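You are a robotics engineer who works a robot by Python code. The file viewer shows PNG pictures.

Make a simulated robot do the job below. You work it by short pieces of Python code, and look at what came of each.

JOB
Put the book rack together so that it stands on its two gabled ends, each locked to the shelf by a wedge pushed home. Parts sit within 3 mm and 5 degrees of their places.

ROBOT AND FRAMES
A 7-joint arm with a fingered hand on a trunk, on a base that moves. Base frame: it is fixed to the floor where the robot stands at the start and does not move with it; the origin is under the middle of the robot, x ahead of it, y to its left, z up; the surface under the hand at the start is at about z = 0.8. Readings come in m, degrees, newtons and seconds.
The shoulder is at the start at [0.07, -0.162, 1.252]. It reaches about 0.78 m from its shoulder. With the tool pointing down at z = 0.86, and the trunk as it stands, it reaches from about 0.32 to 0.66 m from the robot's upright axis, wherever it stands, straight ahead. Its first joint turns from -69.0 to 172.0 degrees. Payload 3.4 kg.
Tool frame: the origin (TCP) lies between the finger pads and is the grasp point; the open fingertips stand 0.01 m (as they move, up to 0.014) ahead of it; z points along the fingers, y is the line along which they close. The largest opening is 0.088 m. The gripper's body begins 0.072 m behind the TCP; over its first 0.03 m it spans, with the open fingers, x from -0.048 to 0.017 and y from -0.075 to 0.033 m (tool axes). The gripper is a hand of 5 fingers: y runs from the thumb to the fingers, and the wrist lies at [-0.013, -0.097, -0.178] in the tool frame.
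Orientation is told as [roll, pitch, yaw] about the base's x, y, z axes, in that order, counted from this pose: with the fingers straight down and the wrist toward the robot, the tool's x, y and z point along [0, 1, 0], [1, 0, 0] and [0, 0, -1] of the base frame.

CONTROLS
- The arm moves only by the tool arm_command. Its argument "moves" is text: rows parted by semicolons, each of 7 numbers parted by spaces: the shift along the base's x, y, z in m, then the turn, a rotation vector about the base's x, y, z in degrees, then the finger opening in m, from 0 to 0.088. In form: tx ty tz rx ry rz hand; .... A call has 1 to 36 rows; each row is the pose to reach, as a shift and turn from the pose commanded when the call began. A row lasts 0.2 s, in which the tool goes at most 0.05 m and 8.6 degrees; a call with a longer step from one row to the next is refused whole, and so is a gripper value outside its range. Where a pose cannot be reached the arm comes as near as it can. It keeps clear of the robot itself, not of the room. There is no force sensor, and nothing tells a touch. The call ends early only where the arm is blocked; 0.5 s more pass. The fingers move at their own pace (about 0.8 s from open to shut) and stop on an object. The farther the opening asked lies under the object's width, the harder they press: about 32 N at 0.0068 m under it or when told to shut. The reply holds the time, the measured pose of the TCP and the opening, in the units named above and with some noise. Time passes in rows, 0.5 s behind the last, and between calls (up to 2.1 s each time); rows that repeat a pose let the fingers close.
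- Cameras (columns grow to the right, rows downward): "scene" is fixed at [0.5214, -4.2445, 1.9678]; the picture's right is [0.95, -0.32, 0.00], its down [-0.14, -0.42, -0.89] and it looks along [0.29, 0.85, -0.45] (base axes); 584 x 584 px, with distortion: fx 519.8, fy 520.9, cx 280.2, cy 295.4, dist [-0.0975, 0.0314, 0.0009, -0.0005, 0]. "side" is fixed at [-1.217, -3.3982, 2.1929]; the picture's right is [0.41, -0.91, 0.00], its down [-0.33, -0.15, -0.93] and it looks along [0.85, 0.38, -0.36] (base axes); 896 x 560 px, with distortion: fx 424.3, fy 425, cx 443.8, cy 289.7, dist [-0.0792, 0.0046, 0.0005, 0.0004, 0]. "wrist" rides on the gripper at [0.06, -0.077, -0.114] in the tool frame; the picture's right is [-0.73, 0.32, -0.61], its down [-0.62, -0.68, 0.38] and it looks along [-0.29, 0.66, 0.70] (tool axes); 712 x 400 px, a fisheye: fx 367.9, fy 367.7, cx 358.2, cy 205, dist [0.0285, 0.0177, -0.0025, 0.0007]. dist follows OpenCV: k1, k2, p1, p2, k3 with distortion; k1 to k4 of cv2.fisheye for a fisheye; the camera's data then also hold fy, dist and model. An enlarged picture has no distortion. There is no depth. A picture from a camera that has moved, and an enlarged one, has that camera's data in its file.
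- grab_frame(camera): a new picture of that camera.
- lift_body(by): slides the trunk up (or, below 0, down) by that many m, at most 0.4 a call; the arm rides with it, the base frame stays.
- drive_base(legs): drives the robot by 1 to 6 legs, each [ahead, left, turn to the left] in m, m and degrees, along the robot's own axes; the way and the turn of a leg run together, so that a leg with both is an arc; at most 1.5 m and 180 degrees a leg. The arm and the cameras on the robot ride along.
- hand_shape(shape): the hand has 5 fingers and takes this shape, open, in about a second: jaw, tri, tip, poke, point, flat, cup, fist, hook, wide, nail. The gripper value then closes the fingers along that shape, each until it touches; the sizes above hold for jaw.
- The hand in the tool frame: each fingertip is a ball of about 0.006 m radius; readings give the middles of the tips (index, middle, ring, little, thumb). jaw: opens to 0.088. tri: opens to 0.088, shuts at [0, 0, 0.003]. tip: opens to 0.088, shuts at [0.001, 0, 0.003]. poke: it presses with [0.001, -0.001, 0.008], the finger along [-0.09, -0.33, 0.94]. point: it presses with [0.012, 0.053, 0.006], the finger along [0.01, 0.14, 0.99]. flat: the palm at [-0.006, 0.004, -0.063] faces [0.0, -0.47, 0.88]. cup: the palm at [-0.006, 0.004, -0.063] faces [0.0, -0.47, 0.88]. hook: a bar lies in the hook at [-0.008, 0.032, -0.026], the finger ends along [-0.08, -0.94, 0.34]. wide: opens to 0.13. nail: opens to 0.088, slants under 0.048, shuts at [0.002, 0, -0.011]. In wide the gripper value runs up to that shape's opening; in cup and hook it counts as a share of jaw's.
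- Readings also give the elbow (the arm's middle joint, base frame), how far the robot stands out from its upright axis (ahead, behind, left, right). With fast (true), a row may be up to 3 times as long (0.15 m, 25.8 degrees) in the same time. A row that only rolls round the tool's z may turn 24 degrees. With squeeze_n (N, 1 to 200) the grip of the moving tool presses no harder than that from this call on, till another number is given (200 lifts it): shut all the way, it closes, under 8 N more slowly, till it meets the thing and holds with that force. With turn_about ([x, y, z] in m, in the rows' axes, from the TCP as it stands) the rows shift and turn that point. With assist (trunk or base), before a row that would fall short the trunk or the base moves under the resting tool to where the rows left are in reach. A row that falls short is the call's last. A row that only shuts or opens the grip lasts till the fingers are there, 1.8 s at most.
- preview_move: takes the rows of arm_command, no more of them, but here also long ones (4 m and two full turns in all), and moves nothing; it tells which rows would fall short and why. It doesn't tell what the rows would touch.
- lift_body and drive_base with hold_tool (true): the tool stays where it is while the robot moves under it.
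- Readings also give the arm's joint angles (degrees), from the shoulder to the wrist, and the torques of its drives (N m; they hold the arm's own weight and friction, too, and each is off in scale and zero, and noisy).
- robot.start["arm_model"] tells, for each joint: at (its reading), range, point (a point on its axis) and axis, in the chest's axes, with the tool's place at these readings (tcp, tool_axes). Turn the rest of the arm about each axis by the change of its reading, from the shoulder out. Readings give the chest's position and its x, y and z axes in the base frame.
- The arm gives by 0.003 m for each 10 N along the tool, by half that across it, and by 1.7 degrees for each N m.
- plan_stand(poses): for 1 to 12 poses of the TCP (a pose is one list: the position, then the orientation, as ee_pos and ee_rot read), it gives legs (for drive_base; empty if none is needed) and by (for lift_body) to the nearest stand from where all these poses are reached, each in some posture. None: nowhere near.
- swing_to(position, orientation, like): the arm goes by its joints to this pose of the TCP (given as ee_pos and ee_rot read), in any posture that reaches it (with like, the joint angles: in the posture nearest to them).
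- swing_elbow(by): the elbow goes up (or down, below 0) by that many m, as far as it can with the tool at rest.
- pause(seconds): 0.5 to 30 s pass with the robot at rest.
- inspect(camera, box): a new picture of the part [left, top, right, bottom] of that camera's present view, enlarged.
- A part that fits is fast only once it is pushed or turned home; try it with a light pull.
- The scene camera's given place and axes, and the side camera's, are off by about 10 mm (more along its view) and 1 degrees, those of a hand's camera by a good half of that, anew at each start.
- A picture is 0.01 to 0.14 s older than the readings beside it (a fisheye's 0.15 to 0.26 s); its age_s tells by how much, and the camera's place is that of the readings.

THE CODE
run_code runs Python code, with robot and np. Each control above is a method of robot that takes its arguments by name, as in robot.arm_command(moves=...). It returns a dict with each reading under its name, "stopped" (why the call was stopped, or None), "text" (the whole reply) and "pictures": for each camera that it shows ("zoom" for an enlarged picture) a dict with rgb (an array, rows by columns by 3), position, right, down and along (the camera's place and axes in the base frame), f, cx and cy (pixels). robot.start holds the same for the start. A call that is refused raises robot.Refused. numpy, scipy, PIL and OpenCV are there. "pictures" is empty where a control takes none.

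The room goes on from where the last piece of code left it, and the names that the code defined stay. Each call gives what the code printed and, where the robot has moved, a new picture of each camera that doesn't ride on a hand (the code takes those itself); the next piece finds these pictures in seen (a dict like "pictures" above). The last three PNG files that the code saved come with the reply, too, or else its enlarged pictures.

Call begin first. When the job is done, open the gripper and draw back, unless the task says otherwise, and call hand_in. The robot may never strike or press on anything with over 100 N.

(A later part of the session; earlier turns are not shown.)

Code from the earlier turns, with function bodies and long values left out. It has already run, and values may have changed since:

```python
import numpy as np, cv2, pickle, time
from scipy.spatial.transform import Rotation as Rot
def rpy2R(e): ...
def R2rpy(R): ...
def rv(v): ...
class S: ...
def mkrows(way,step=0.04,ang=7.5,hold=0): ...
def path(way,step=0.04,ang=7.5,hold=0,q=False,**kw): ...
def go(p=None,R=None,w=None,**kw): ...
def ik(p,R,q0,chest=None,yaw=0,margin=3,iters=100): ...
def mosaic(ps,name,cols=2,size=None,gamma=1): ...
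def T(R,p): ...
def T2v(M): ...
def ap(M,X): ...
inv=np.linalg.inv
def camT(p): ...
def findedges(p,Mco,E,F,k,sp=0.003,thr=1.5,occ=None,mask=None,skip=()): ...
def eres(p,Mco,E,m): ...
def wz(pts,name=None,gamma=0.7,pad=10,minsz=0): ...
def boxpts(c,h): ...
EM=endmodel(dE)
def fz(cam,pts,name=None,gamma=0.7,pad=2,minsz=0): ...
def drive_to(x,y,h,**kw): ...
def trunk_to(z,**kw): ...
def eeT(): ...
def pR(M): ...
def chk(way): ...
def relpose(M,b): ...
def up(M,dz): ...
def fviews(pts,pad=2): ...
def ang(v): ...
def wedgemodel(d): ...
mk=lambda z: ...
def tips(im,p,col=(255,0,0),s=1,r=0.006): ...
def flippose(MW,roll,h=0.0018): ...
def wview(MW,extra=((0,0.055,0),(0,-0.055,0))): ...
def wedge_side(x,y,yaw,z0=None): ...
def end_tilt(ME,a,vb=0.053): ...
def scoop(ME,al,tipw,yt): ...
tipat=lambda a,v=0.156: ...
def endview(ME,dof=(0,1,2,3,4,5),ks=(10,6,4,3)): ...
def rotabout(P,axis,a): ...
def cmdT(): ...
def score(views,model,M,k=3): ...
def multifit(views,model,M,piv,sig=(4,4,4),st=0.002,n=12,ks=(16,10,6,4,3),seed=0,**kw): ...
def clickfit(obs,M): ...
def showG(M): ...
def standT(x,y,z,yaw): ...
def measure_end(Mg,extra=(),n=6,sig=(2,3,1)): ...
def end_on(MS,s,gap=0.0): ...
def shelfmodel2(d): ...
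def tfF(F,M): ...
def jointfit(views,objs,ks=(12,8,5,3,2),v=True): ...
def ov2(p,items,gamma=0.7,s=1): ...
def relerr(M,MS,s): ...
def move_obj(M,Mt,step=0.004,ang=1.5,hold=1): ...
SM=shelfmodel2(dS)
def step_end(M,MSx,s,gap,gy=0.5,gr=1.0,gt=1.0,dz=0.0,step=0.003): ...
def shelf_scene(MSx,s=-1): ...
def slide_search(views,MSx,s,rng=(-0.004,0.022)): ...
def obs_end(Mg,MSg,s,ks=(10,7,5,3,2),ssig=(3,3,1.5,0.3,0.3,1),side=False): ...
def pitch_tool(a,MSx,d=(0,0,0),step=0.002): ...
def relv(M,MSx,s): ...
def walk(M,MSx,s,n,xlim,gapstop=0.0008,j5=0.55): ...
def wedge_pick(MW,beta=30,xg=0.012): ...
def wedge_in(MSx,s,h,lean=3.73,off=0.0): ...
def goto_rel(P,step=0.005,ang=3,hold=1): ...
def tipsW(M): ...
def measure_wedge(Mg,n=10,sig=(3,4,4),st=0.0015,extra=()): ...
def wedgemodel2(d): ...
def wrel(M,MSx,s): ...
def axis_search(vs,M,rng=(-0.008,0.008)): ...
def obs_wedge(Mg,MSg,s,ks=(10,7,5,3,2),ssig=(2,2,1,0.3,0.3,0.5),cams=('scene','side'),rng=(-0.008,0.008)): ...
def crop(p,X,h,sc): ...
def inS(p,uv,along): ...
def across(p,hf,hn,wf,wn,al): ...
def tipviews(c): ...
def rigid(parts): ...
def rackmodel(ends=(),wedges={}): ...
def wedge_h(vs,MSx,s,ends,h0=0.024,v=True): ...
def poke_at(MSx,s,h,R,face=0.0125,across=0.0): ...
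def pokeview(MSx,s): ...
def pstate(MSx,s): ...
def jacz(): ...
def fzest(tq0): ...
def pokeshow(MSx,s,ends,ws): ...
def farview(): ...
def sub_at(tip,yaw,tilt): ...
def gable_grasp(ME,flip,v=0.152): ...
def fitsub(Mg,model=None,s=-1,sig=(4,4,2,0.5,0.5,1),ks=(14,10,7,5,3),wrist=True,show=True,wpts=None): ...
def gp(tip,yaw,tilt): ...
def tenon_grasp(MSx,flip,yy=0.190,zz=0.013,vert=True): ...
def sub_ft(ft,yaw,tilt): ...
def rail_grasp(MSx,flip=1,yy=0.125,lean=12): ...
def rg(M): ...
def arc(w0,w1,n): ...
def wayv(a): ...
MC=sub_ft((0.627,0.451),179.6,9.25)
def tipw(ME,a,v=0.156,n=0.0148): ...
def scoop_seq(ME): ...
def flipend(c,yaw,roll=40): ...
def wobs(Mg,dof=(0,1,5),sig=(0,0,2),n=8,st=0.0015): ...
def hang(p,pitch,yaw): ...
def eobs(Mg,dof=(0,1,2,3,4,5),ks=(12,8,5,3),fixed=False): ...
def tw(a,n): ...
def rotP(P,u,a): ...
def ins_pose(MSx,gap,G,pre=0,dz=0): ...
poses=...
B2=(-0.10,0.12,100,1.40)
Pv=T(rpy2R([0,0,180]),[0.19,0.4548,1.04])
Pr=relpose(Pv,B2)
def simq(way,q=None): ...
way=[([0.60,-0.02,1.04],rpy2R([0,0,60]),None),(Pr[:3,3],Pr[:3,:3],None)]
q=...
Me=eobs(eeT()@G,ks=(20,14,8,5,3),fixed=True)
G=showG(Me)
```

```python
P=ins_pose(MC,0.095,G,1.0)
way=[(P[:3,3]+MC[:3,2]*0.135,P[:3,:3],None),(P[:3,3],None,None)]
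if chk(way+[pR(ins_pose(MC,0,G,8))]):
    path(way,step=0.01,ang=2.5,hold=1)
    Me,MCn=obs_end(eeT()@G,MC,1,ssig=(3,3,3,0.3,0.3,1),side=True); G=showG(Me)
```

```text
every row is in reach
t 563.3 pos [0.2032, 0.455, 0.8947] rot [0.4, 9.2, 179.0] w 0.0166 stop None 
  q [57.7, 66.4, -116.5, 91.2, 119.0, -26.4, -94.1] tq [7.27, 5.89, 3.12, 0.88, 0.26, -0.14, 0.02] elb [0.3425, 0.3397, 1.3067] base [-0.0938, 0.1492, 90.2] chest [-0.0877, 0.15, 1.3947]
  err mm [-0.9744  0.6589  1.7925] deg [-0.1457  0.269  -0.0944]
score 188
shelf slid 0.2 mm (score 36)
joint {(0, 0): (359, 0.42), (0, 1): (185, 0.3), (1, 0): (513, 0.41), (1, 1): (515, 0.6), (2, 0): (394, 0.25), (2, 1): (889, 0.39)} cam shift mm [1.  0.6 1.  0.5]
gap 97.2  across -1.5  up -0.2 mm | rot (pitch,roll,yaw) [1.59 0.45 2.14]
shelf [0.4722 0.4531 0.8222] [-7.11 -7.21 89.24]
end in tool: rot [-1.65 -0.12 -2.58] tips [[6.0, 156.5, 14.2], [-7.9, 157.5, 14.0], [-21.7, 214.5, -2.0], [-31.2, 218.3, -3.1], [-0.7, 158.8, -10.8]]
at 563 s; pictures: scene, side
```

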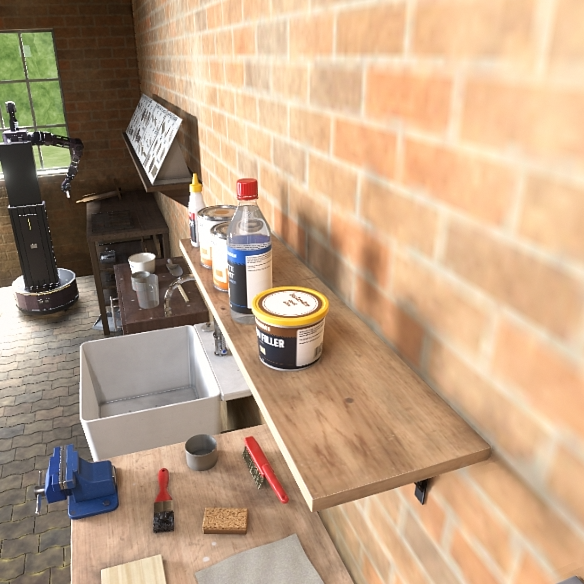

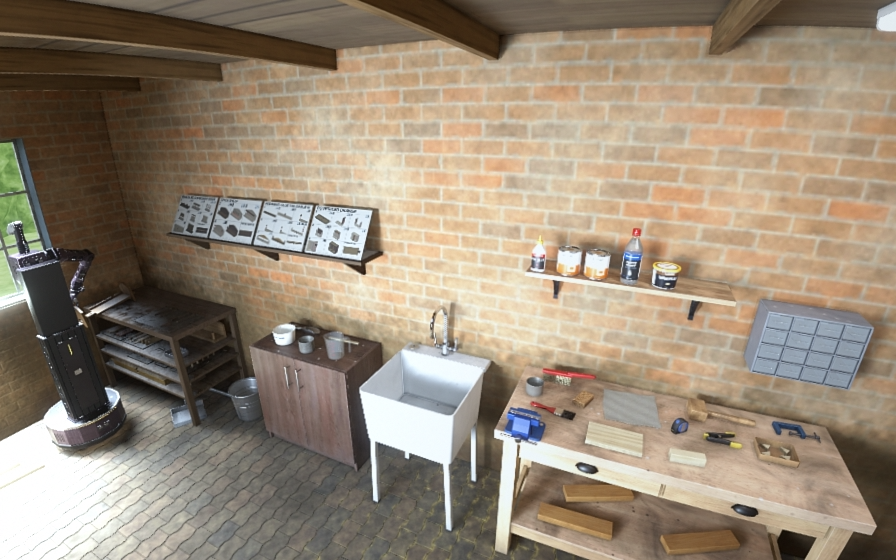

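```python
def obs2(Mg,MSg,s=1,ks=(10,7,5,3,2),ssig=(3,3,3,0.3,0.3,1),pre=True,side=True):
    if pre: Mg,_=measure_end(Mg,n=3,sig=(2.5,2,0.5))
    z=wz(np.r_[ap(Mg,boxpts((0,0.05,-0.009),(0.075,0.05,0))),ap(MSg,boxpts((0,s*0.175,0.009),(0.03,0.035,0.009)))],pad=4)
    c=ap(MSg,[0,s*0.19,0.03]); vs=[z,fz('scene',boxpts(c,(0.075,0.04,0.08)))]
    if side: vs.append(fz('side',boxpts(c,(0.075,0.07,0.08))))
    MSg=slide_search(vs[:1],MSg,s,rng=(-0.004,0.012))
    (M,MSn),vs=jointfit(vs,[(Mg,EM,(0,0.054,0),(1,1,1,0.4,0.4,0.4)),(MSg,SM,(0,s*0.19,0.009),ssig)],ks=ks,v=False)
    relerr(M,MSn,s); print('shelf',MSn[:3,3],np.round(np.degrees(T2v(MSn)[3:]),2),'tq',S.last['joint torques'])
    global VS; VS=vs
    mosaic([ov2(v,[(M,EM),(MSn,SM)]) for v in vs],'m',cols=len(vs),size=660)
    return M,MSn
def step2(M,MSx,gap,pitch=-1.0,gy=0.7,gr=1.0,gt=1.0,dz=0.0,step=0.003):
    piv=np.array([0,0.0542,-0.009]); Mt=end_on(MSx,1,gap); Mt=rotP(ap(Mt,piv),MSx[:3,0],pitch)@Mt; P=ap(M,piv); A=MSx[:3,:3]
    w=A.T@Rot.from_matrix(Mt[:3,:3]@M[:3,:3].T).as_rotvec(); R=Rot.from_rotvec(A@(w*[gr,gr,gy])).as_matrix()
    d=A.T@(ap(Mt,piv)-P); d=A@(d*[gt,1,gt]+[0,0,dz])
    D=T(R,P-R@P+d); G=inv(eeT())@M
    go(*pR(D@cmdT()),step=step,ang=1.5,hold=1,q=True); return eeT()@G
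Mg=step2(Me,MCn,0.072,step=0.005)
Me,MCn=obs2(Mg,MCn)
```

```text
score 179
shelf slid 3.0 mm (score 45)
gap 70.8  across -0.8  up -0.2 mm | rot (pitch,roll,yaw) [-2.44 -0.09  0.34]
shelf [0.4751 0.4496 0.8224] [-7.21 -7.4  88.8 ] tq [7.71, 5.8, 3.33, 1.2, 0.2, -0.01, 0.04]
at 565 s; pictures: scene, side, m.png
```

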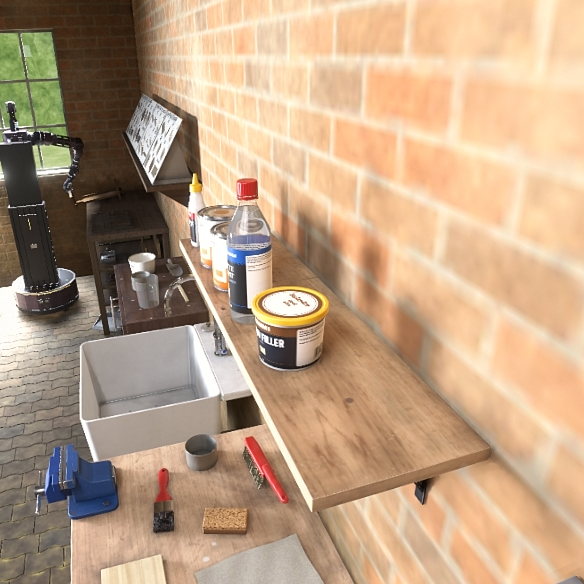

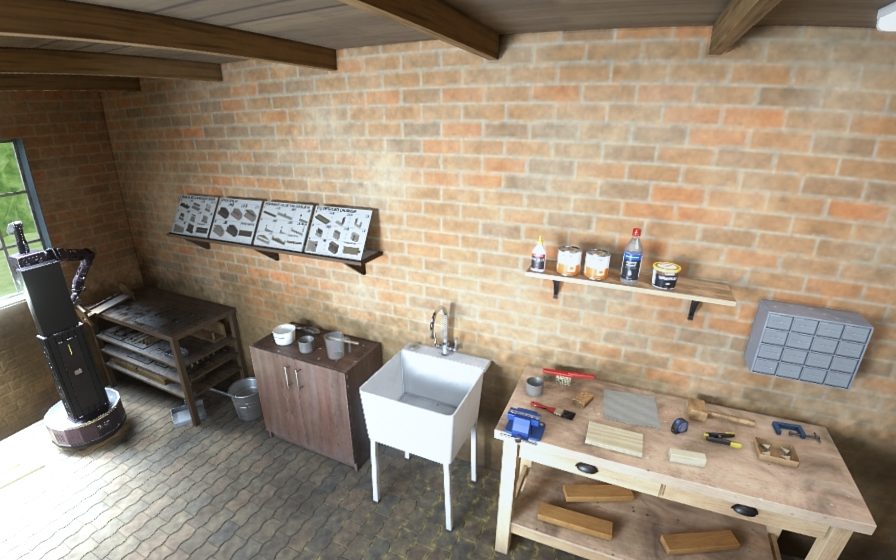

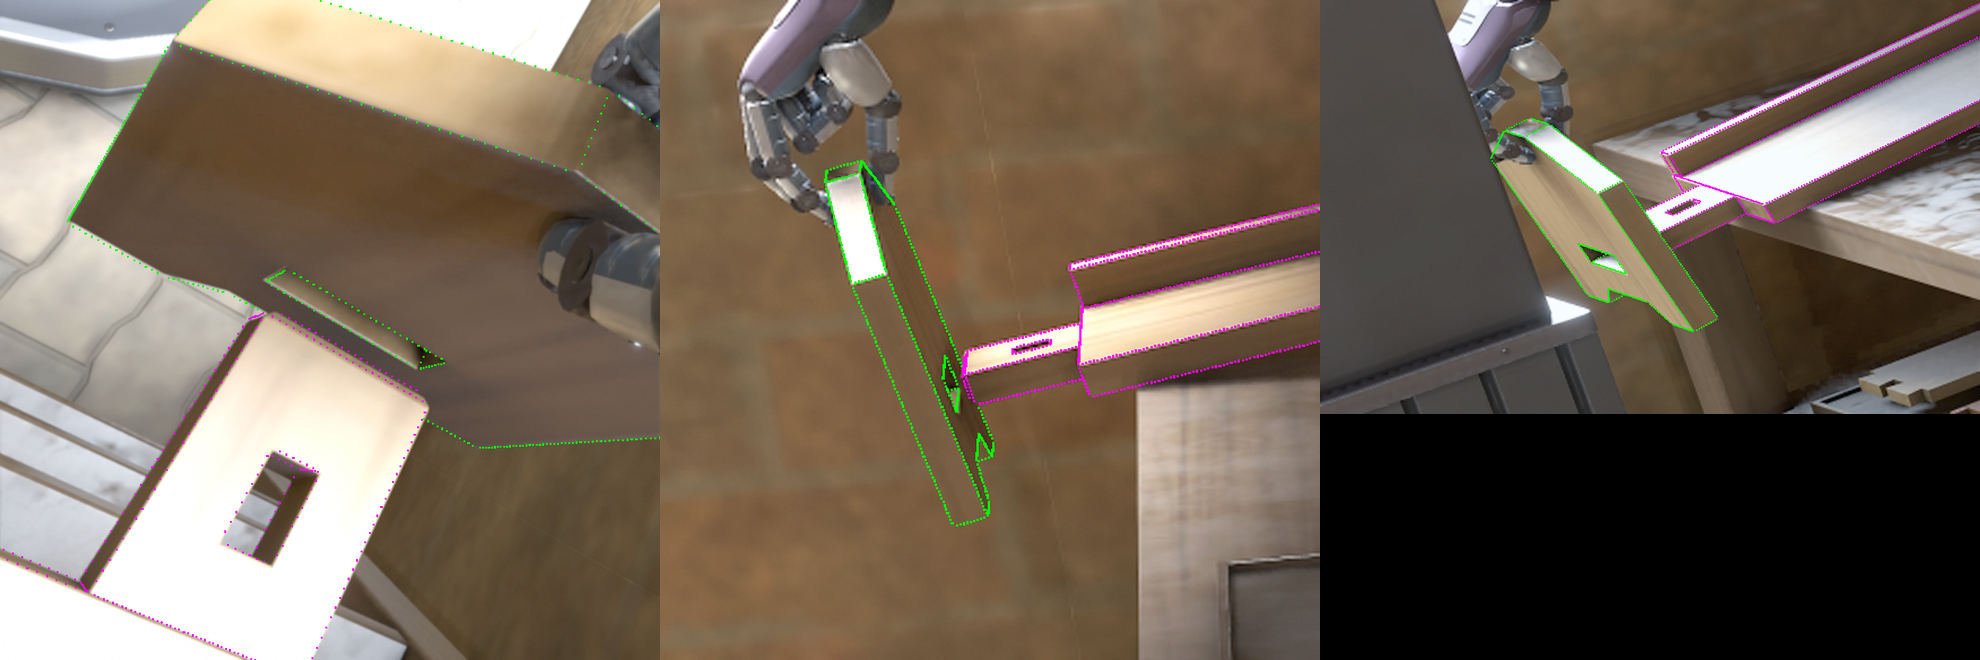

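```python
Mg=step2(Me,MCn,0.066,pitch=-2,dz=0.0005); Me,MCn=obs2(Mg,MCn)
D=inv(MCn)@Me; c=ap(D,[0,0.0542,-0.009])
if abs(c[0])<0.0013 and abs(c[2]-0.0095)<0.0013:
    Mg=step2(Me,MCn,0.058,pitch=-2,gt=0.7,gr=0.5,dz=0.00035,step=0.002); Me,MCn=obs2(Mg,MCn); G=showG(Me)
```

```text
score 186
shelf slid -2.6 mm (score 71)
gap 67.5  across 2.1  up -0.4 mm | rot (pitch,roll,yaw) [-1.61 -0.14 -0.63]
shelf [0.4727 0.4522 0.8214] [-7.09 -7.23 89.28] tq [6.91, 5.28, 3.38, 0.88, 0.15, -0.12, 0.07]
at 566 s; pictures: scene, side, m.png
```

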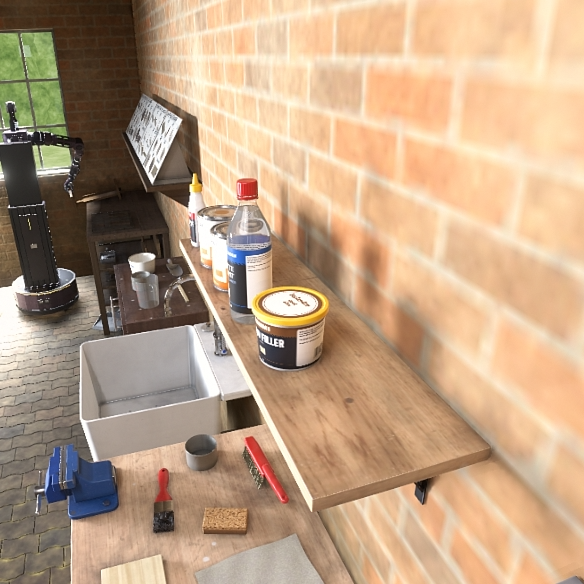

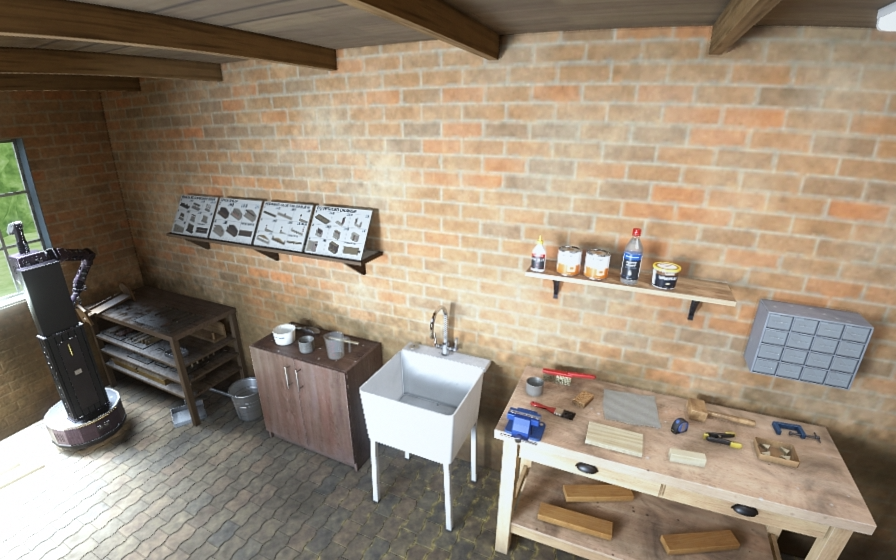

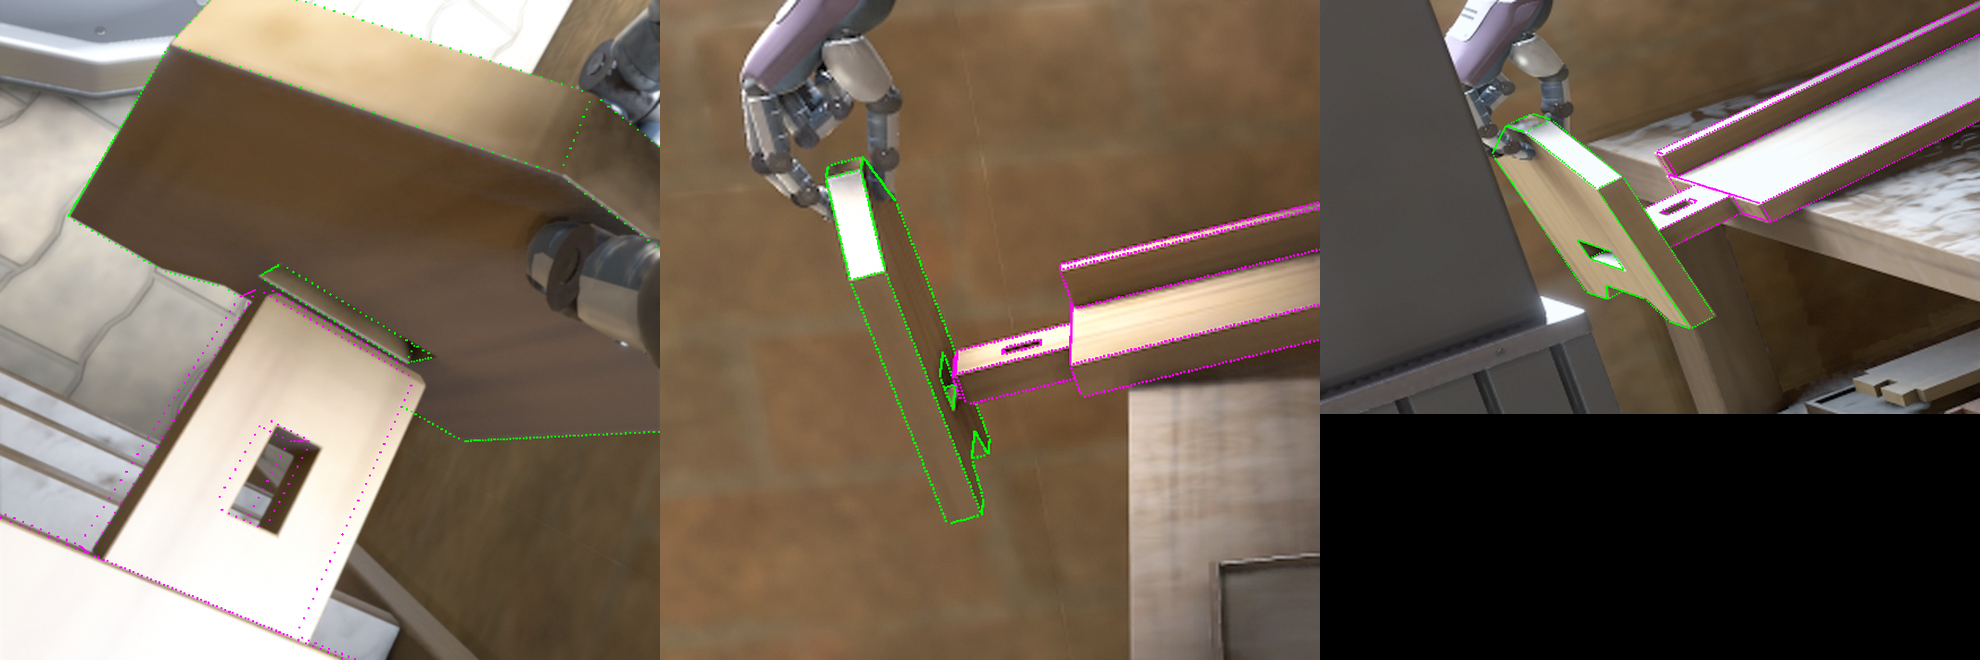

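```python
def lat_search(p,MSx,s,occ=None,rng=(-0.007,0.0071)):
    E,F=SM; keep=[i for i,(a,b) in enumerate(E) if abs(a[1]-b[1])>0.004 and min(s*a[1],s*b[1])>0.149]; best=None
    for d in np.arange(rng[0],rng[1],0.0005):
        Mq=MSx@T(np.eye(3),[d,0,0]); C=inv(camT(p))@Mq; m=findedges(p,C,E[keep],F,3,thr=2.5,sp=0.002,occ=occ); e=eres(p,C,E[keep],m); sc=np.sum(np.exp(-(e/2.0)**2))
        if best is None or sc>best[0]: best=(sc,d,Mq)
    print('lateral %.1f mm (score %d)'%(best[1]*1000,best[0]),end='; '); return best[2]
def obs2(Mg,MSg,s=1,ks=(7,5,3,2),ssig=(3,3,3,0.3,0.3,1),pre=True,side=True,lat=True):
    if pre: Mg,_=measure_end(Mg,n=3,sig=(2.5,2,0.5))
    z=wz(np.r_[ap(Mg,boxpts((0,0.05,-0.009),(0.075,0.05,0))),ap(MSg,boxpts((0,s*0.175,0.009),(0.03,0.035,0.009)))],pad=4)
    c=ap(MSg,[0,s*0.19,0.03]); vs=[z,fz('scene',boxpts(c,(0.075,0.04,0.08)))]
    if side: vs.append(fz('side',boxpts(c,(0.075,0.07,0.08))))
    MSg=slide_search(vs[:1],MSg,s,rng=(-0.005,0.012))
    if lat: MSg=lat_search(z,MSg,s,occ=tfF(EM[1],inv(MSg)@Mg))
    (M,MSn),vs=jointfit(vs,[(Mg,EM,(0,0.054,0),(1,1,1,0.4,0.4,0.4)),(MSg,SM,(0,s*0.19,0.009),ssig)],ks=ks,v=False)
    relerr(M,MSn,s); print('shelf',MSn[:3,3],np.round(np.degrees(T2v(MSn)[3:]),2),'tq',S.last['joint torques'])
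    global VS; VS=vs
    mosaic([ov2(v,[(M,EM),(MSn,SM)]) for v in vs],'m',cols=len(vs),size=660)
    return M,MSn
Me,MCn=obs2(Me,MCn)
```

```text
score 186
shelf slid -0.1 mm (score 68)
lateral 3.0 mm (score 83); gap 67.3  across -1.0  up 0.5 mm | rot (pitch,roll,yaw) [-1.62 -0.07 -0.56]
shelf [0.4728 0.4553 0.8209] [-7.04 -7.23 89.31] tq [6.91, 5.28, 3.38, 0.88, 0.15, -0.12, 0.07]
at 566 s; pictures: m.png
```

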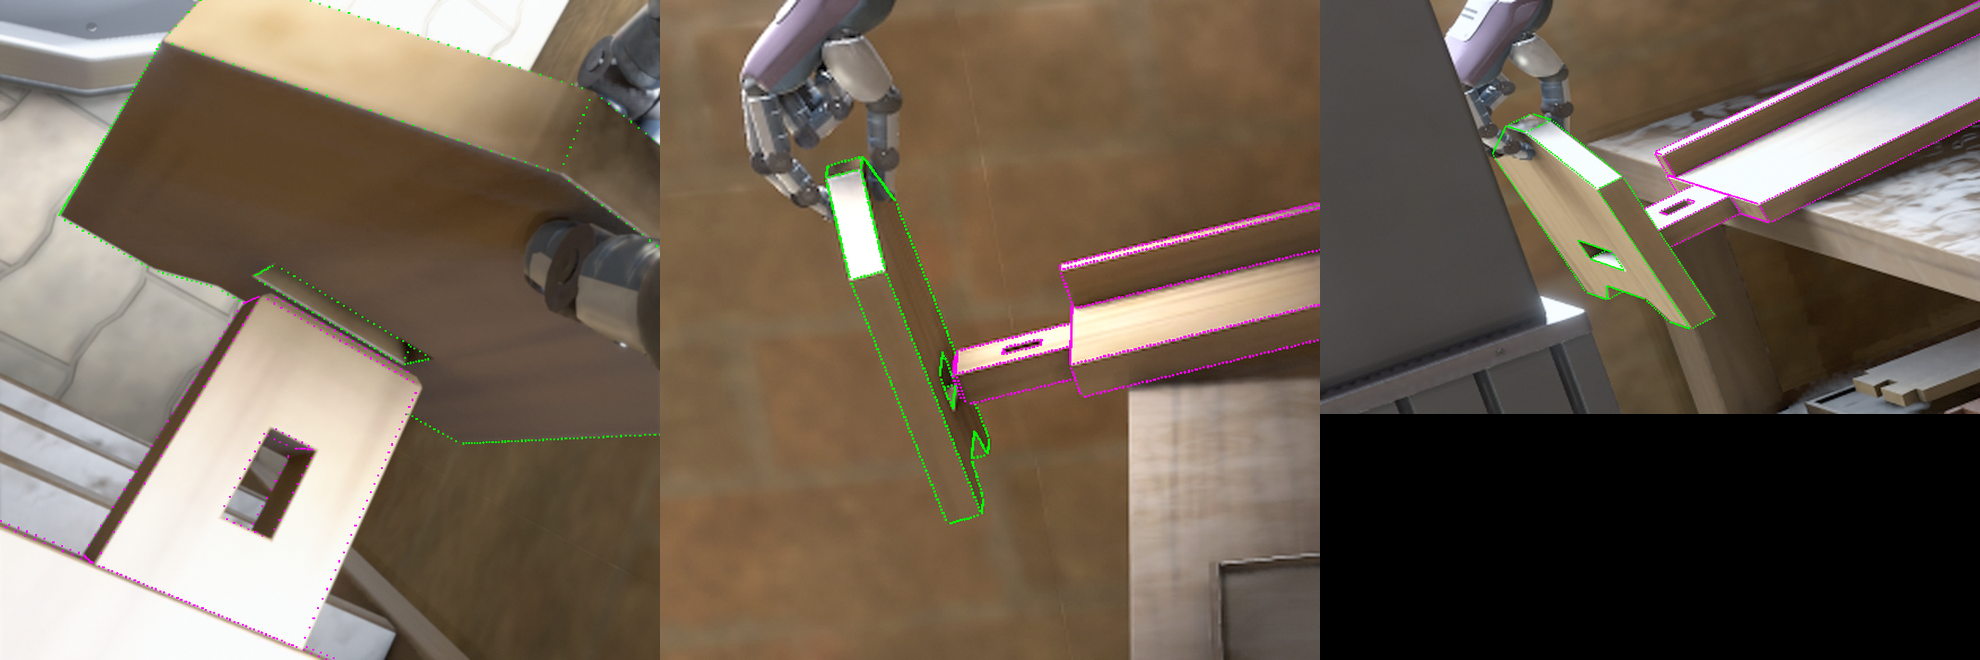

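```python
Mg=step2(Me,MCn,0.0655,pitch=-2,gt=1.1,gr=0.7,dz=0.0005,step=0.002); Me,MCn=obs2(Mg,MCn)
c=ap(inv(MCn)@Me,[0,0.0542,-0.009])
if abs(c[0])<0.0012 and abs(c[2]-0.0095)<0.0013:
    Mg=step2(Me,MCn,0.058,pitch=-2,gt=0.7,gr=0.5,dz=0.00035,step=0.002); Me,MCn=obs2(Mg,MCn); G=showG(Me)
```

```text
score 173
shelf slid 2.7 mm (score 70)
lateral -2.0 mm (score 82); gap 68.5  across -0.3  up 0.3 mm | rot (pitch,roll,yaw) [-1.21  0.07 -1.42]
shelf [0.4755 0.4558 0.8196] [-6.89 -6.98 90.06] tq [7.47, 4.99, 3.21, 0.59, 0.19, -0.22, -0.01]
score 192
shelf slid -0.8 mm (score 63)
lateral -0.0 mm (score 75); gap 60.5  across 1.3  up -0.6 mm | rot (pitch,roll,yaw) [ 0.86  0.41 -0.22]
shelf [0.4745 0.4532 0.8227] [-7.1  -7.22 89.38] tq [6.78, 6.2, 3.91, 0.2, 0.31, -0.21, 0.0]
end in tool: rot [-3.94  0.42 -0.84] tips [[6.0, 155.1, 14.4], [-7.9, 156.2, 14.7], [-21.7, 214.0, 1.4], [-31.2, 217.9, 0.7], [-0.1, 156.5, -10.6]]
at 567 s; pictures: scene, side, m.png
```

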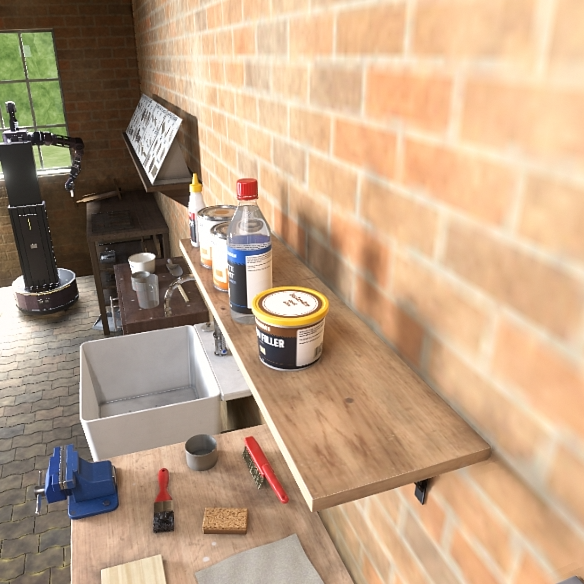

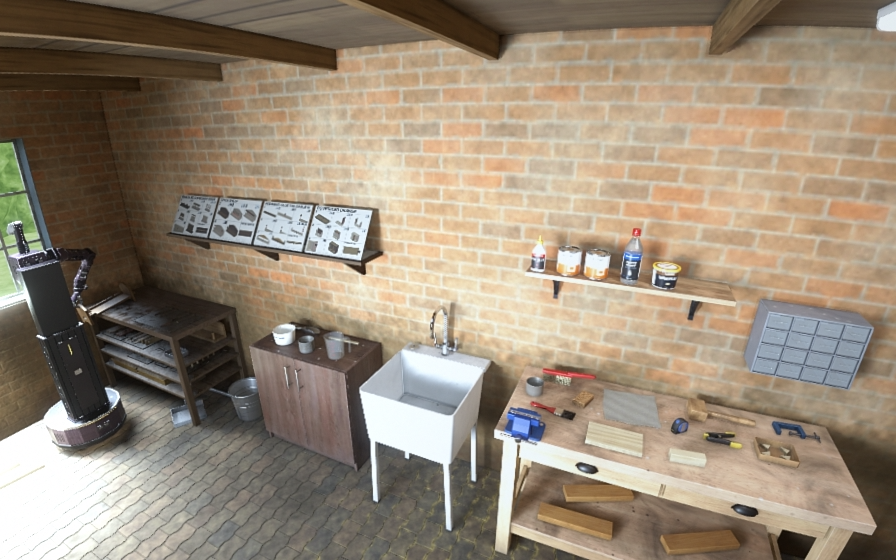

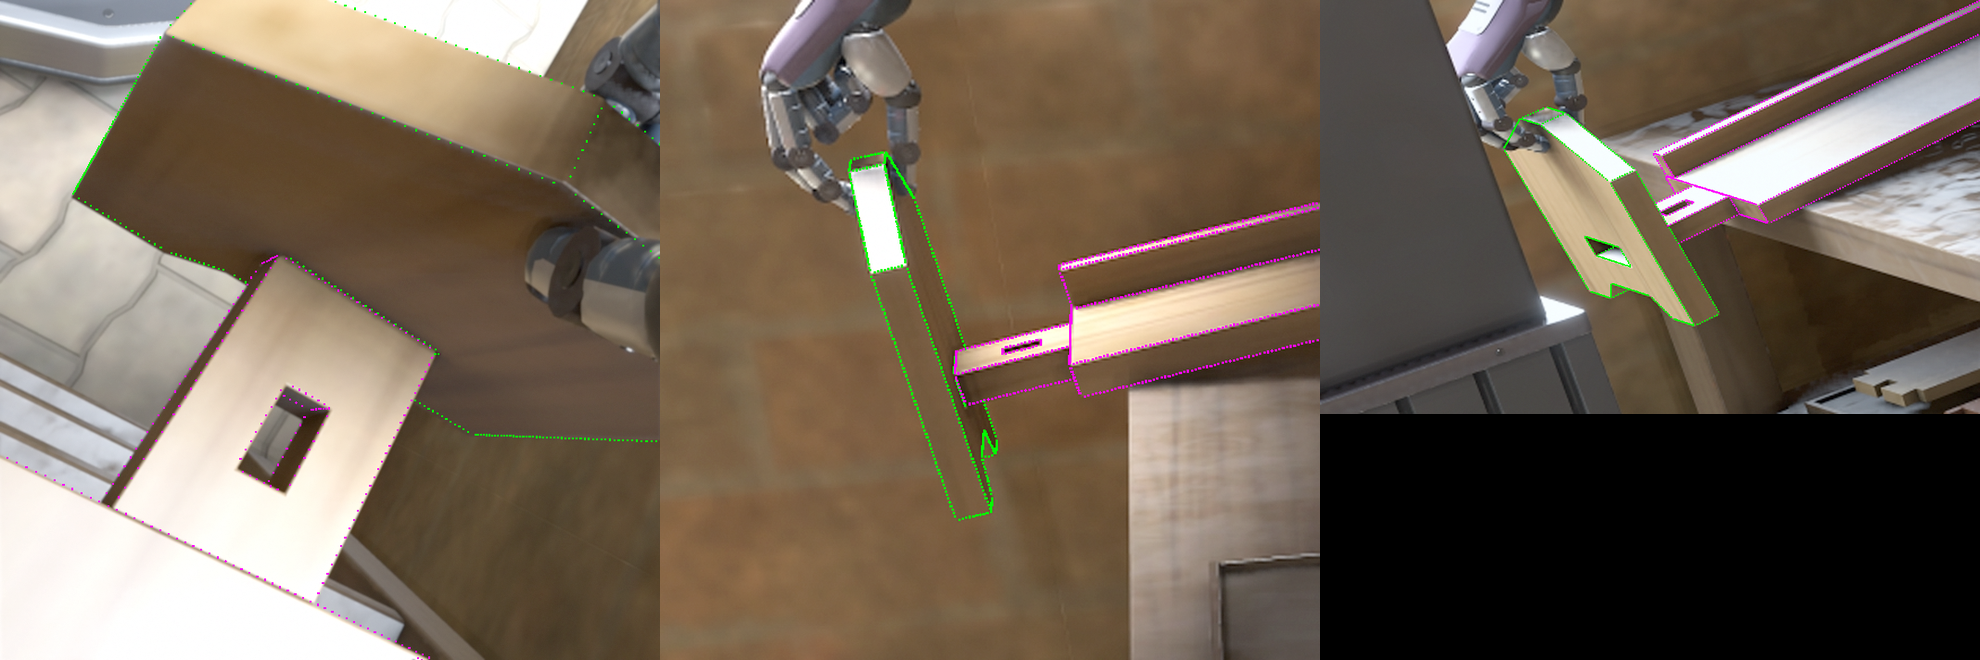

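```python
def toolpitch(MSx):
    z=MSx[:3,:3].T@eeT()[:3,2]; return np.degrees(np.arctan2(z[1],-z[2]))
def feed(M,MSx,adv,tp=-8,pitch=-1.0,gx=0.6,gz=0.8,upt=0.0003,dz=0,dtp=2.5,gyaw=0.3):
    piv=np.array([0,0.0542,-0.009]); D=inv(MSx)@M; c=ap(D,piv); gap=c[1]-0.15
    gl=ap(inv(M),eeT()[:3,3])            # grip point in the end's frame
    Mt=end_on(MSx,1,max(gap-adv,-0.002)); Mt=rotP(ap(Mt,piv),MSx[:3,0],pitch)@Mt; A=MSx[:3,:3]
    d=A.T@(ap(Mt,gl)-eeT()[:3,3]); d=np.array([-gx*c[0],d[1],gz*(upt+0.009-c[2])+dz])
    w=np.degrees(A.T@Rot.from_matrix(Mt[:3,:3]@M[:3,:3].T).as_rotvec())
    da=float(np.clip(tp-toolpitch(MSx),-dtp,dtp)); R=rv(A@[da,0,gyaw*w[2]])
    print('  feed d',np.round(d*1e3,1),'tool pitch %.1f -> %+.1f'%(toolpitch(MSx),da))
    go(S.p+A@d,R@S.R,step=0.002,ang=1.0,hold=1,q=True); return Mt
print(toolpitch(MCn))
for i in range(3):
    Mg=feed(Me,MCn,0.005); Me,MCn=obs2(Mg,MCn)
    D=inv(MCn)@Me; rot=np.degrees(Rot.from_matrix(D[:3,:3]@(inv(MCn)@end_on(MCn,1))[:3,:3].T).as_rotvec())
    if S.bad or rot[0]>2.5 or MCn[0,3]>0.479: break
G=showG(Me)
```

```text
-3.080684851624758
  feed d [-0.8 -1.6  0.7] tool pitch -3.1 -> -2.5
score 188
shelf slid -1.5 mm (score 86)
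lateral -0.0 mm (score 80); gap 52.9  across 0.3  up 0.0 mm | rot (pitch,roll,yaw) [-2.08 -0.06 -0.67]
shelf [0.473  0.4533 0.822 ] [-7.1  -7.22 89.35] tq [6.76, 5.13, 3.55, 0.6, 0.22, -0.01, 0.01]
  feed d [-0.2 -7.   0.2] tool pitch -5.7 -> -2.3
score 185
shelf slid 1.3 mm (score 44)
lateral 1.0 mm (score 81); gap 47.6  across -0.1  up 0.4 mm | rot (pitch,roll,yaw) [-1.59 -0.04 -1.12]
shelf [0.474  0.4529 0.8219] [-7.18 -7.39 88.86] tq [7.3, 5.18, 3.61, 0.84, 0.33, -0.14, -0.03]
  feed d [ 0.  -6.1 -0.1] tool pitch -7.6 -> -0.4
score 178
shelf slid -0.8 mm (score 47)
lateral -1.0 mm (score 66); gap 41.9  across 0.1  up 0.5 mm | rot (pitch,roll,yaw) [-1.41 -0.02 -0.82]
shelf [0.4734 0.4519 0.8215] [-7.21 -7.28 88.9 ] tq [7.03, 5.27, 3.7, 0.73, 0.19, -0.07, -0.04]
end in tool: rot [-6.75 -0.01  1.12] tips [[5.0, 156.3, 13.5], [-7.2, 156.7, 14.5], [-21.9, 215.8, 3.7], [-31.6, 219.7, 3.5], [-0.3, 159.3, -11.9]]
at 571 s; pictures: scene, side, m.png
```

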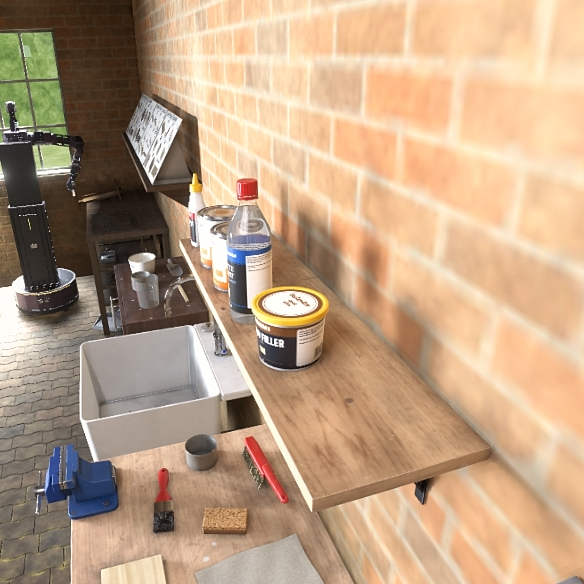

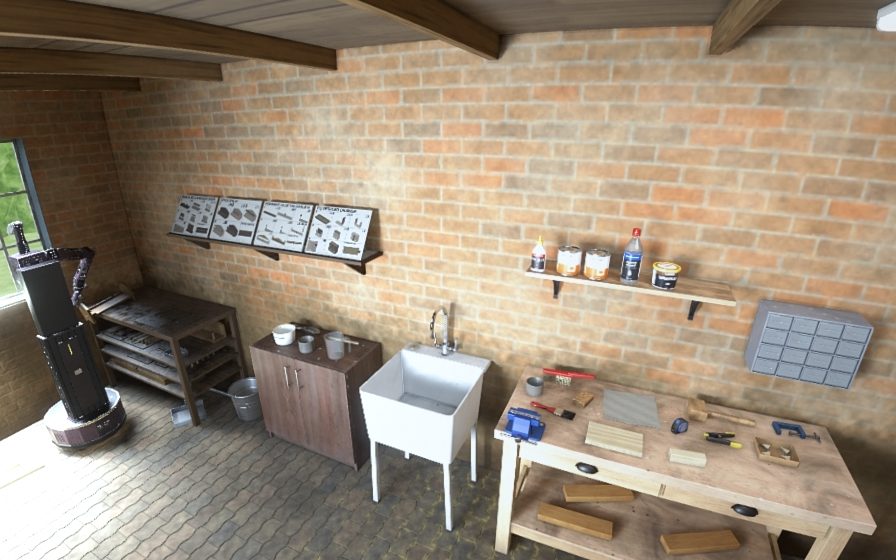

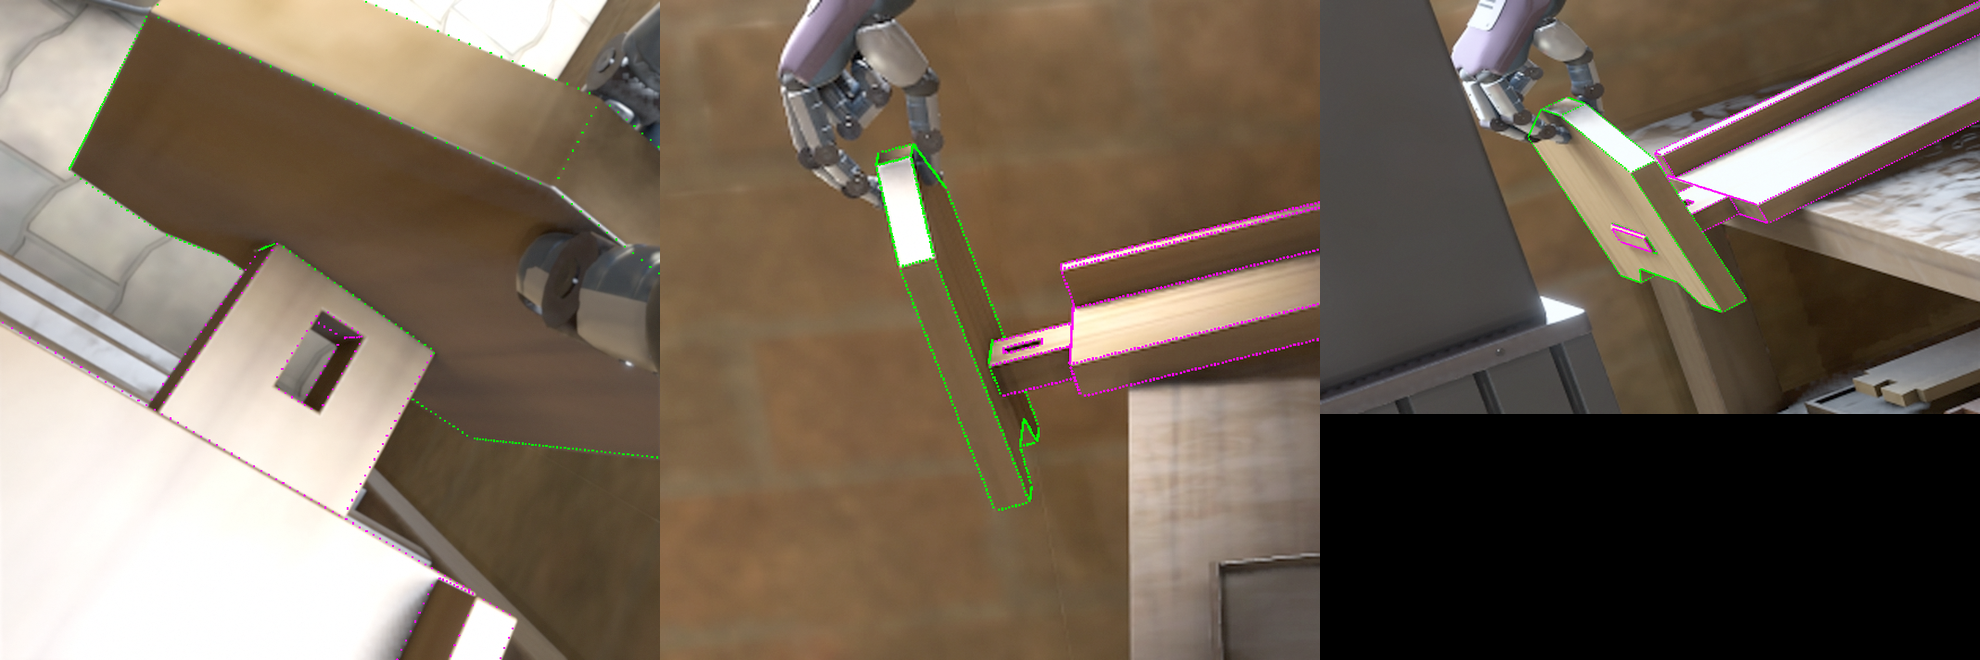

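```python
def relv2(M,MSx):
    D=inv(MSx)@M; c=ap(D,[0,0.0542,-0.009]); rot=np.degrees(Rot.from_matrix(D[:3,:3]@(inv(MSx)@end_on(MSx,1))[:3,:3].T).as_rotvec()); return c[1]-0.15,rot
for i in range(6):
    Mg=feed(Me,MCn,0.005); Me,MCn=obs2(Mg,MCn,lat=True)
    gap,rot=relv2(Me,MCn)
    if S.bad or rot[0]>1.2 or MCn[0,3]>0.479 or gap<0.012: break
G=showG(Me)
```

```text
feed d [-0.  -5.7 -0.1] tool pitch -8.2 -> +0.2
score 184
shelf slid -0.8 mm (score 54)
lateral -0.5 mm (score 56); gap 36.1  across 0.2  up 0.6 mm | rot (pitch,roll,yaw) [-1.72  0.01 -0.19]
shelf [0.4725 0.4513 0.8223] [-7.2  -7.36 88.94] tq [7.51, 5.35, 3.42, 0.29, 0.11, -0.14, 0.01]
  feed d [-0.1 -6.3 -0.3] tool pitch -8.1 -> +0.1
score 175
shelf slid -0.1 mm (score 37)
lateral 1.5 mm (score 51); gap 29.0  across 0.2  up 0.4 mm | rot (pitch,roll,yaw) [-1.72 -0.48 -0.13]
shelf [0.4721 0.4534 0.8216] [-7.1  -7.25 89.17] tq [6.35, 4.5, 3.12, -0.04, 0.13, -0.23, -0.02]
  feed d [-0.1 -6.3 -0. ] tool pitch -8.3 -> +0.3
score 172
shelf slid 2.7 mm (score 45)
lateral 0.5 mm (score 44); gap 25.8  across 0.7  up 0.3 mm | rot (pitch,roll,yaw) [-0.4  -0.03  1.51]
shelf [0.4748 0.4543 0.8218] [-7.15 -7.28 89.32] tq [5.53, 5.84, 2.86, -0.67, 0.12, -0.33, 0.01]
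  feed d [-0.4 -3.9  0. ] tool pitch -8.0 -> -0.0
score 161
shelf slid -1.5 mm (score 40)
lateral -0.0 mm (score 37); gap 24.9  across 0.4  up -0.1 mm | rot (pitch,roll,yaw) [ 1.41 -0.31  1.52]
shelf [0.4734 0.4536 0.8212] [-7.16 -7.32 89.1 ] tq [5.58, 6.2, 2.62, -0.8, 0.01, -0.4, -0.04]
end in tool: rot [-9.28 -0.55 -1.39] tips [[7.0, 155.7, 14.2], [-7.6, 156.0, 14.2], [-22.2, 215.6, 5.3], [-31.9, 219.4, 4.9], [0.4, 160.8, -12.1]]
at 575 s; pictures: scene, side, m.png
```

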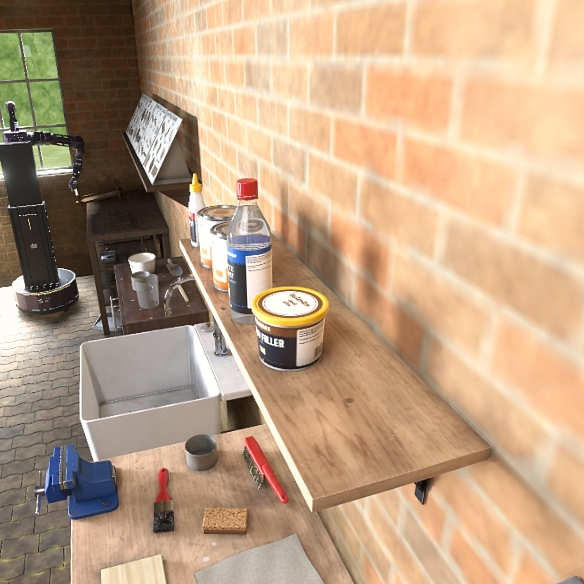

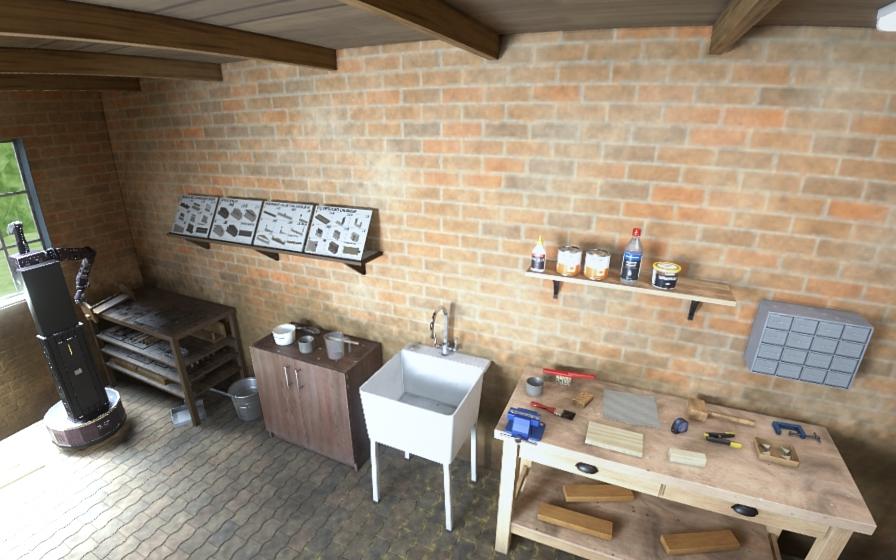

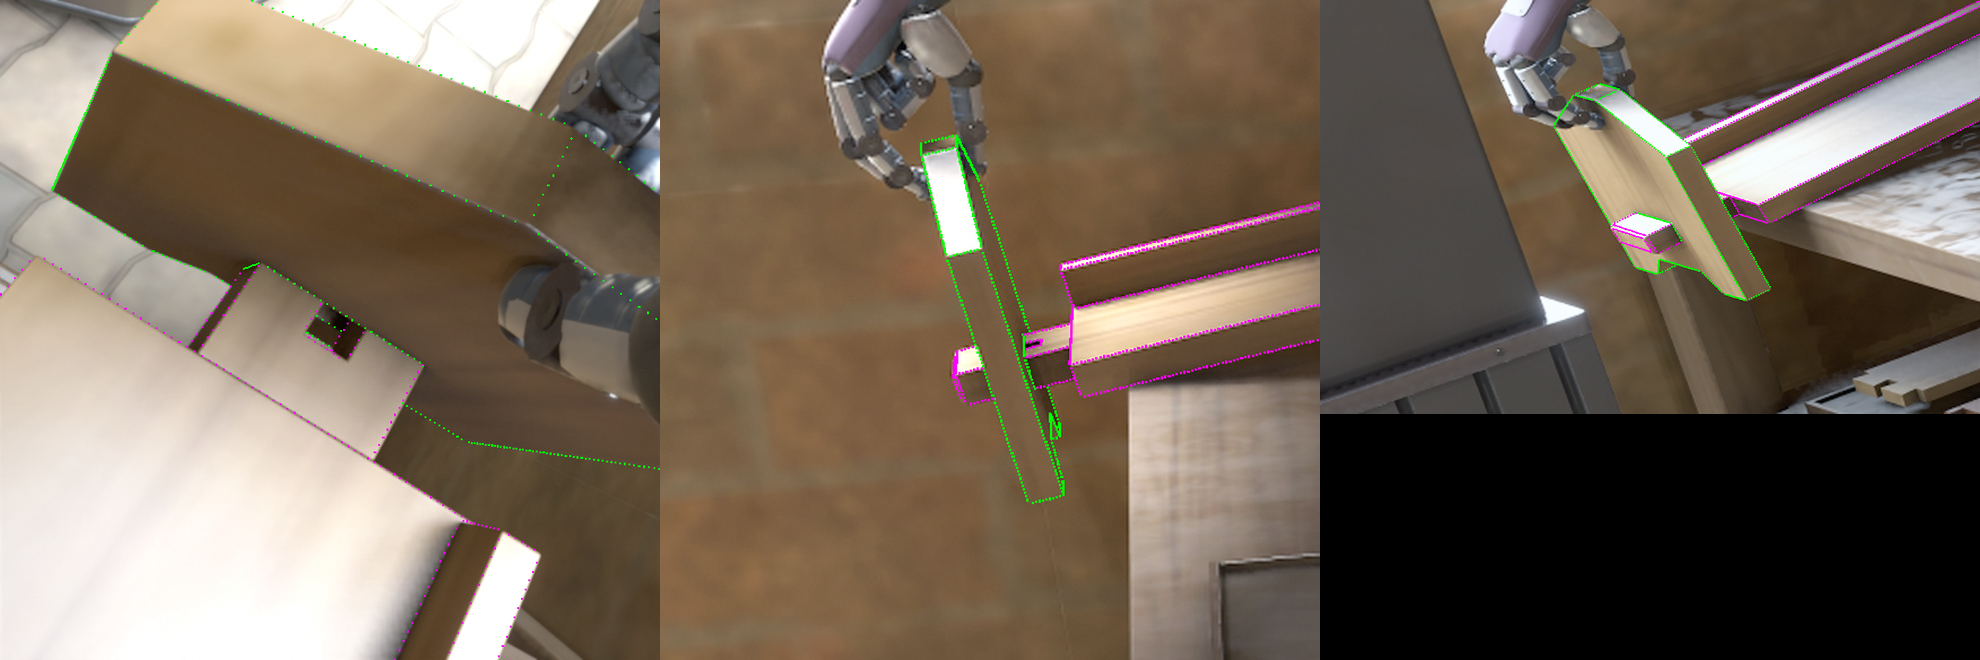

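```python
J=jacz(); print(J); print(S.last['joint angles'])
tqf=np.array([7.2,5.3,3.4,0.7,0.2,-0.1,0.0]); d=np.array(S.last['joint torques'])-tqf; w=1/np.array([0.5,0.5,0.4,0.4,0.06,0.08,0.06])
F=np.linalg.lstsq(J.T*w[:,None],d*w,rcond=None)[0]; print('F by arm (world)',F,'in shelf axes',MCn[:3,:3].T@F)
print('cmd-meas',MCn[:3,:3].T@(S.p-eeT()[:3,3])*1000)
```

```text
[[-0.0028  0.4298 -0.1095 -0.4107 -0.1105  0.0096 -0.0122]
 [ 0.486  -0.1796  0.4282 -0.115  -0.0185  0.1999 -0.0295]
 [ 0.2335  0.0927  0.1611  0.0437  0.0233 -0.0139  0.0042]]
[63.0, 70.9, -120.1, 88.3, 113.7, -30.3, -93.4]
F by arm (world) [ 2.1077 -1.569  -1.5779] in shelf axes [-1.5482 -1.8462 -1.8943]
cmd-meas [-0.8379 -1.6421 -0.9795]
at 575 s; pictures: none, as the robot has not moved
```

```python
def fshelf(MSx):
    J=jacz(); d=np.array(S.last['joint torques'])-tqf; F=np.linalg.lstsq(J.T*w_[:,None],d*w_,rcond=None)[0]; return MSx[:3,:3].T@F
w_=1/np.array([0.5,0.5,0.4,0.4,0.06,0.08,0.06]); A=MCn[:3,:3]
go(S.p+A@[0.0012,0.004,0.001],rv(A@[0,0,-1.2])@S.R,step=0.002,hold=1,q=True)
Me,MCn=obs2(end_on(MCn,1,0.023),MCn); print('F',fshelf(MCn))
for i in range(6):
    gap,rot=relv2(Me,MCn); F=fshelf(MCn)
    if S.bad or rot[0]>1.2 or MCn[0,3]>0.479 or gap<0.006: break
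    S.p=S.p  # unchanged
    off=MCn[:3,:3]@[-0.0004*np.clip(F[0],-2,2),0,0]
    go(S.p+off,q=True) if abs(F[0])>1 else None
    Mg=feed(Me,MCn,0.005,gx=0.0,dz=-0.0002*np.clip(F[2],-2,2)); Me,MCn=obs2(Mg,MCn); print('F',fshelf(MCn))
G=showG(Me)
```

```text
score 175
shelf slid -0.1 mm (score 43)
lateral -1.0 mm (score 22); gap 20.1  across -0.0  up 0.8 mm | rot (pitch,roll,yaw) [-2.31 -0.06  0.78]
shelf [0.4733 0.4533 0.821 ] [-7.11 -7.25 89.35] tq [7.57, 3.97, 3.42, 1.62, 0.45, -0.1, 0.04]
F [0.0854 2.4565 0.1046]
  feed d [ 0.  -7.4 -0.4] tool pitch -7.9 -> -0.1
score 171
shelf slid -0.1 mm (score 46)
lateral 0.5 mm (score 18); gap 17.4  across 0.3  up 0.3 mm | rot (pitch,roll,yaw) [-0.84  0.02 -0.89]
shelf [0.4726 0.4533 0.8205] [-7.15 -7.3  89.25] tq [6.22, 5.87, 3.6, -0.24, 0.15, -0.11, -0.02]
F [-0.1638 -0.763  -0.694 ]
  feed d [-0.  -4.7  0.2] tool pitch -7.9 -> -0.1
score 166
shelf slid 1.3 mm (score 39)
lateral 0.5 mm (score 9); gap 12.8  across -1.6  up 1.2 mm | rot (pitch,roll,yaw) [-0.73 -0.01 -0.64]
shelf [0.4733 0.4527 0.8207] [-7.34 -7.54 88.46] tq [6.52, 5.61, 4.0, -0.14, 0.24, -0.15, -0.07]
F [-0.105 -0.49   0.723]
  feed d [ 0.  -4.5 -0.9] tool pitch -7.7 -> -0.3
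score 136
shelf slid -0.8 mm (score 36)
lateral -1.5 mm (score 3); gap 7.1  across 0.2  up 0.5 mm | rot (pitch,roll,yaw) [-1.18  0.13 -1.38]
shelf [0.4724 0.4531 0.8221] [-7.15 -7.31 89.28] tq [5.41, 6.27, 3.33, -0.26, 0.11, -0.28, -0.05]
F [-1.0618 -1.0733 -1.1161]
  feed d [-0.  -5.3  0.1] tool pitch -8.2 -> +0.2
score 142
shelf slid -1.5 mm (score 34)
lateral -7.0 mm (score 0); gap -1.2  across 6.4  up -1.7 mm | rot (pitch,roll,yaw) [-1.13 -0.22  0.6 ]
shelf [0.4697 0.446  0.8235] [-7.31 -7.44 88.67] tq [6.38, 6.11, 4.04, -0.22, 0.3, -0.22, -0.01]
F [-0.5117 -0.7116  2.0924]
end in tool: rot [-6.85  0.02 -0.7 ] tips [[6.5, 158.0, 13.3], [-9.2, 157.9, 11.9], [-22.0, 217.7, 2.1], [-31.6, 221.6, 1.7], [0.3, 161.4, -12.2]]
at 580 s; pictures: scene, side, m.png
```

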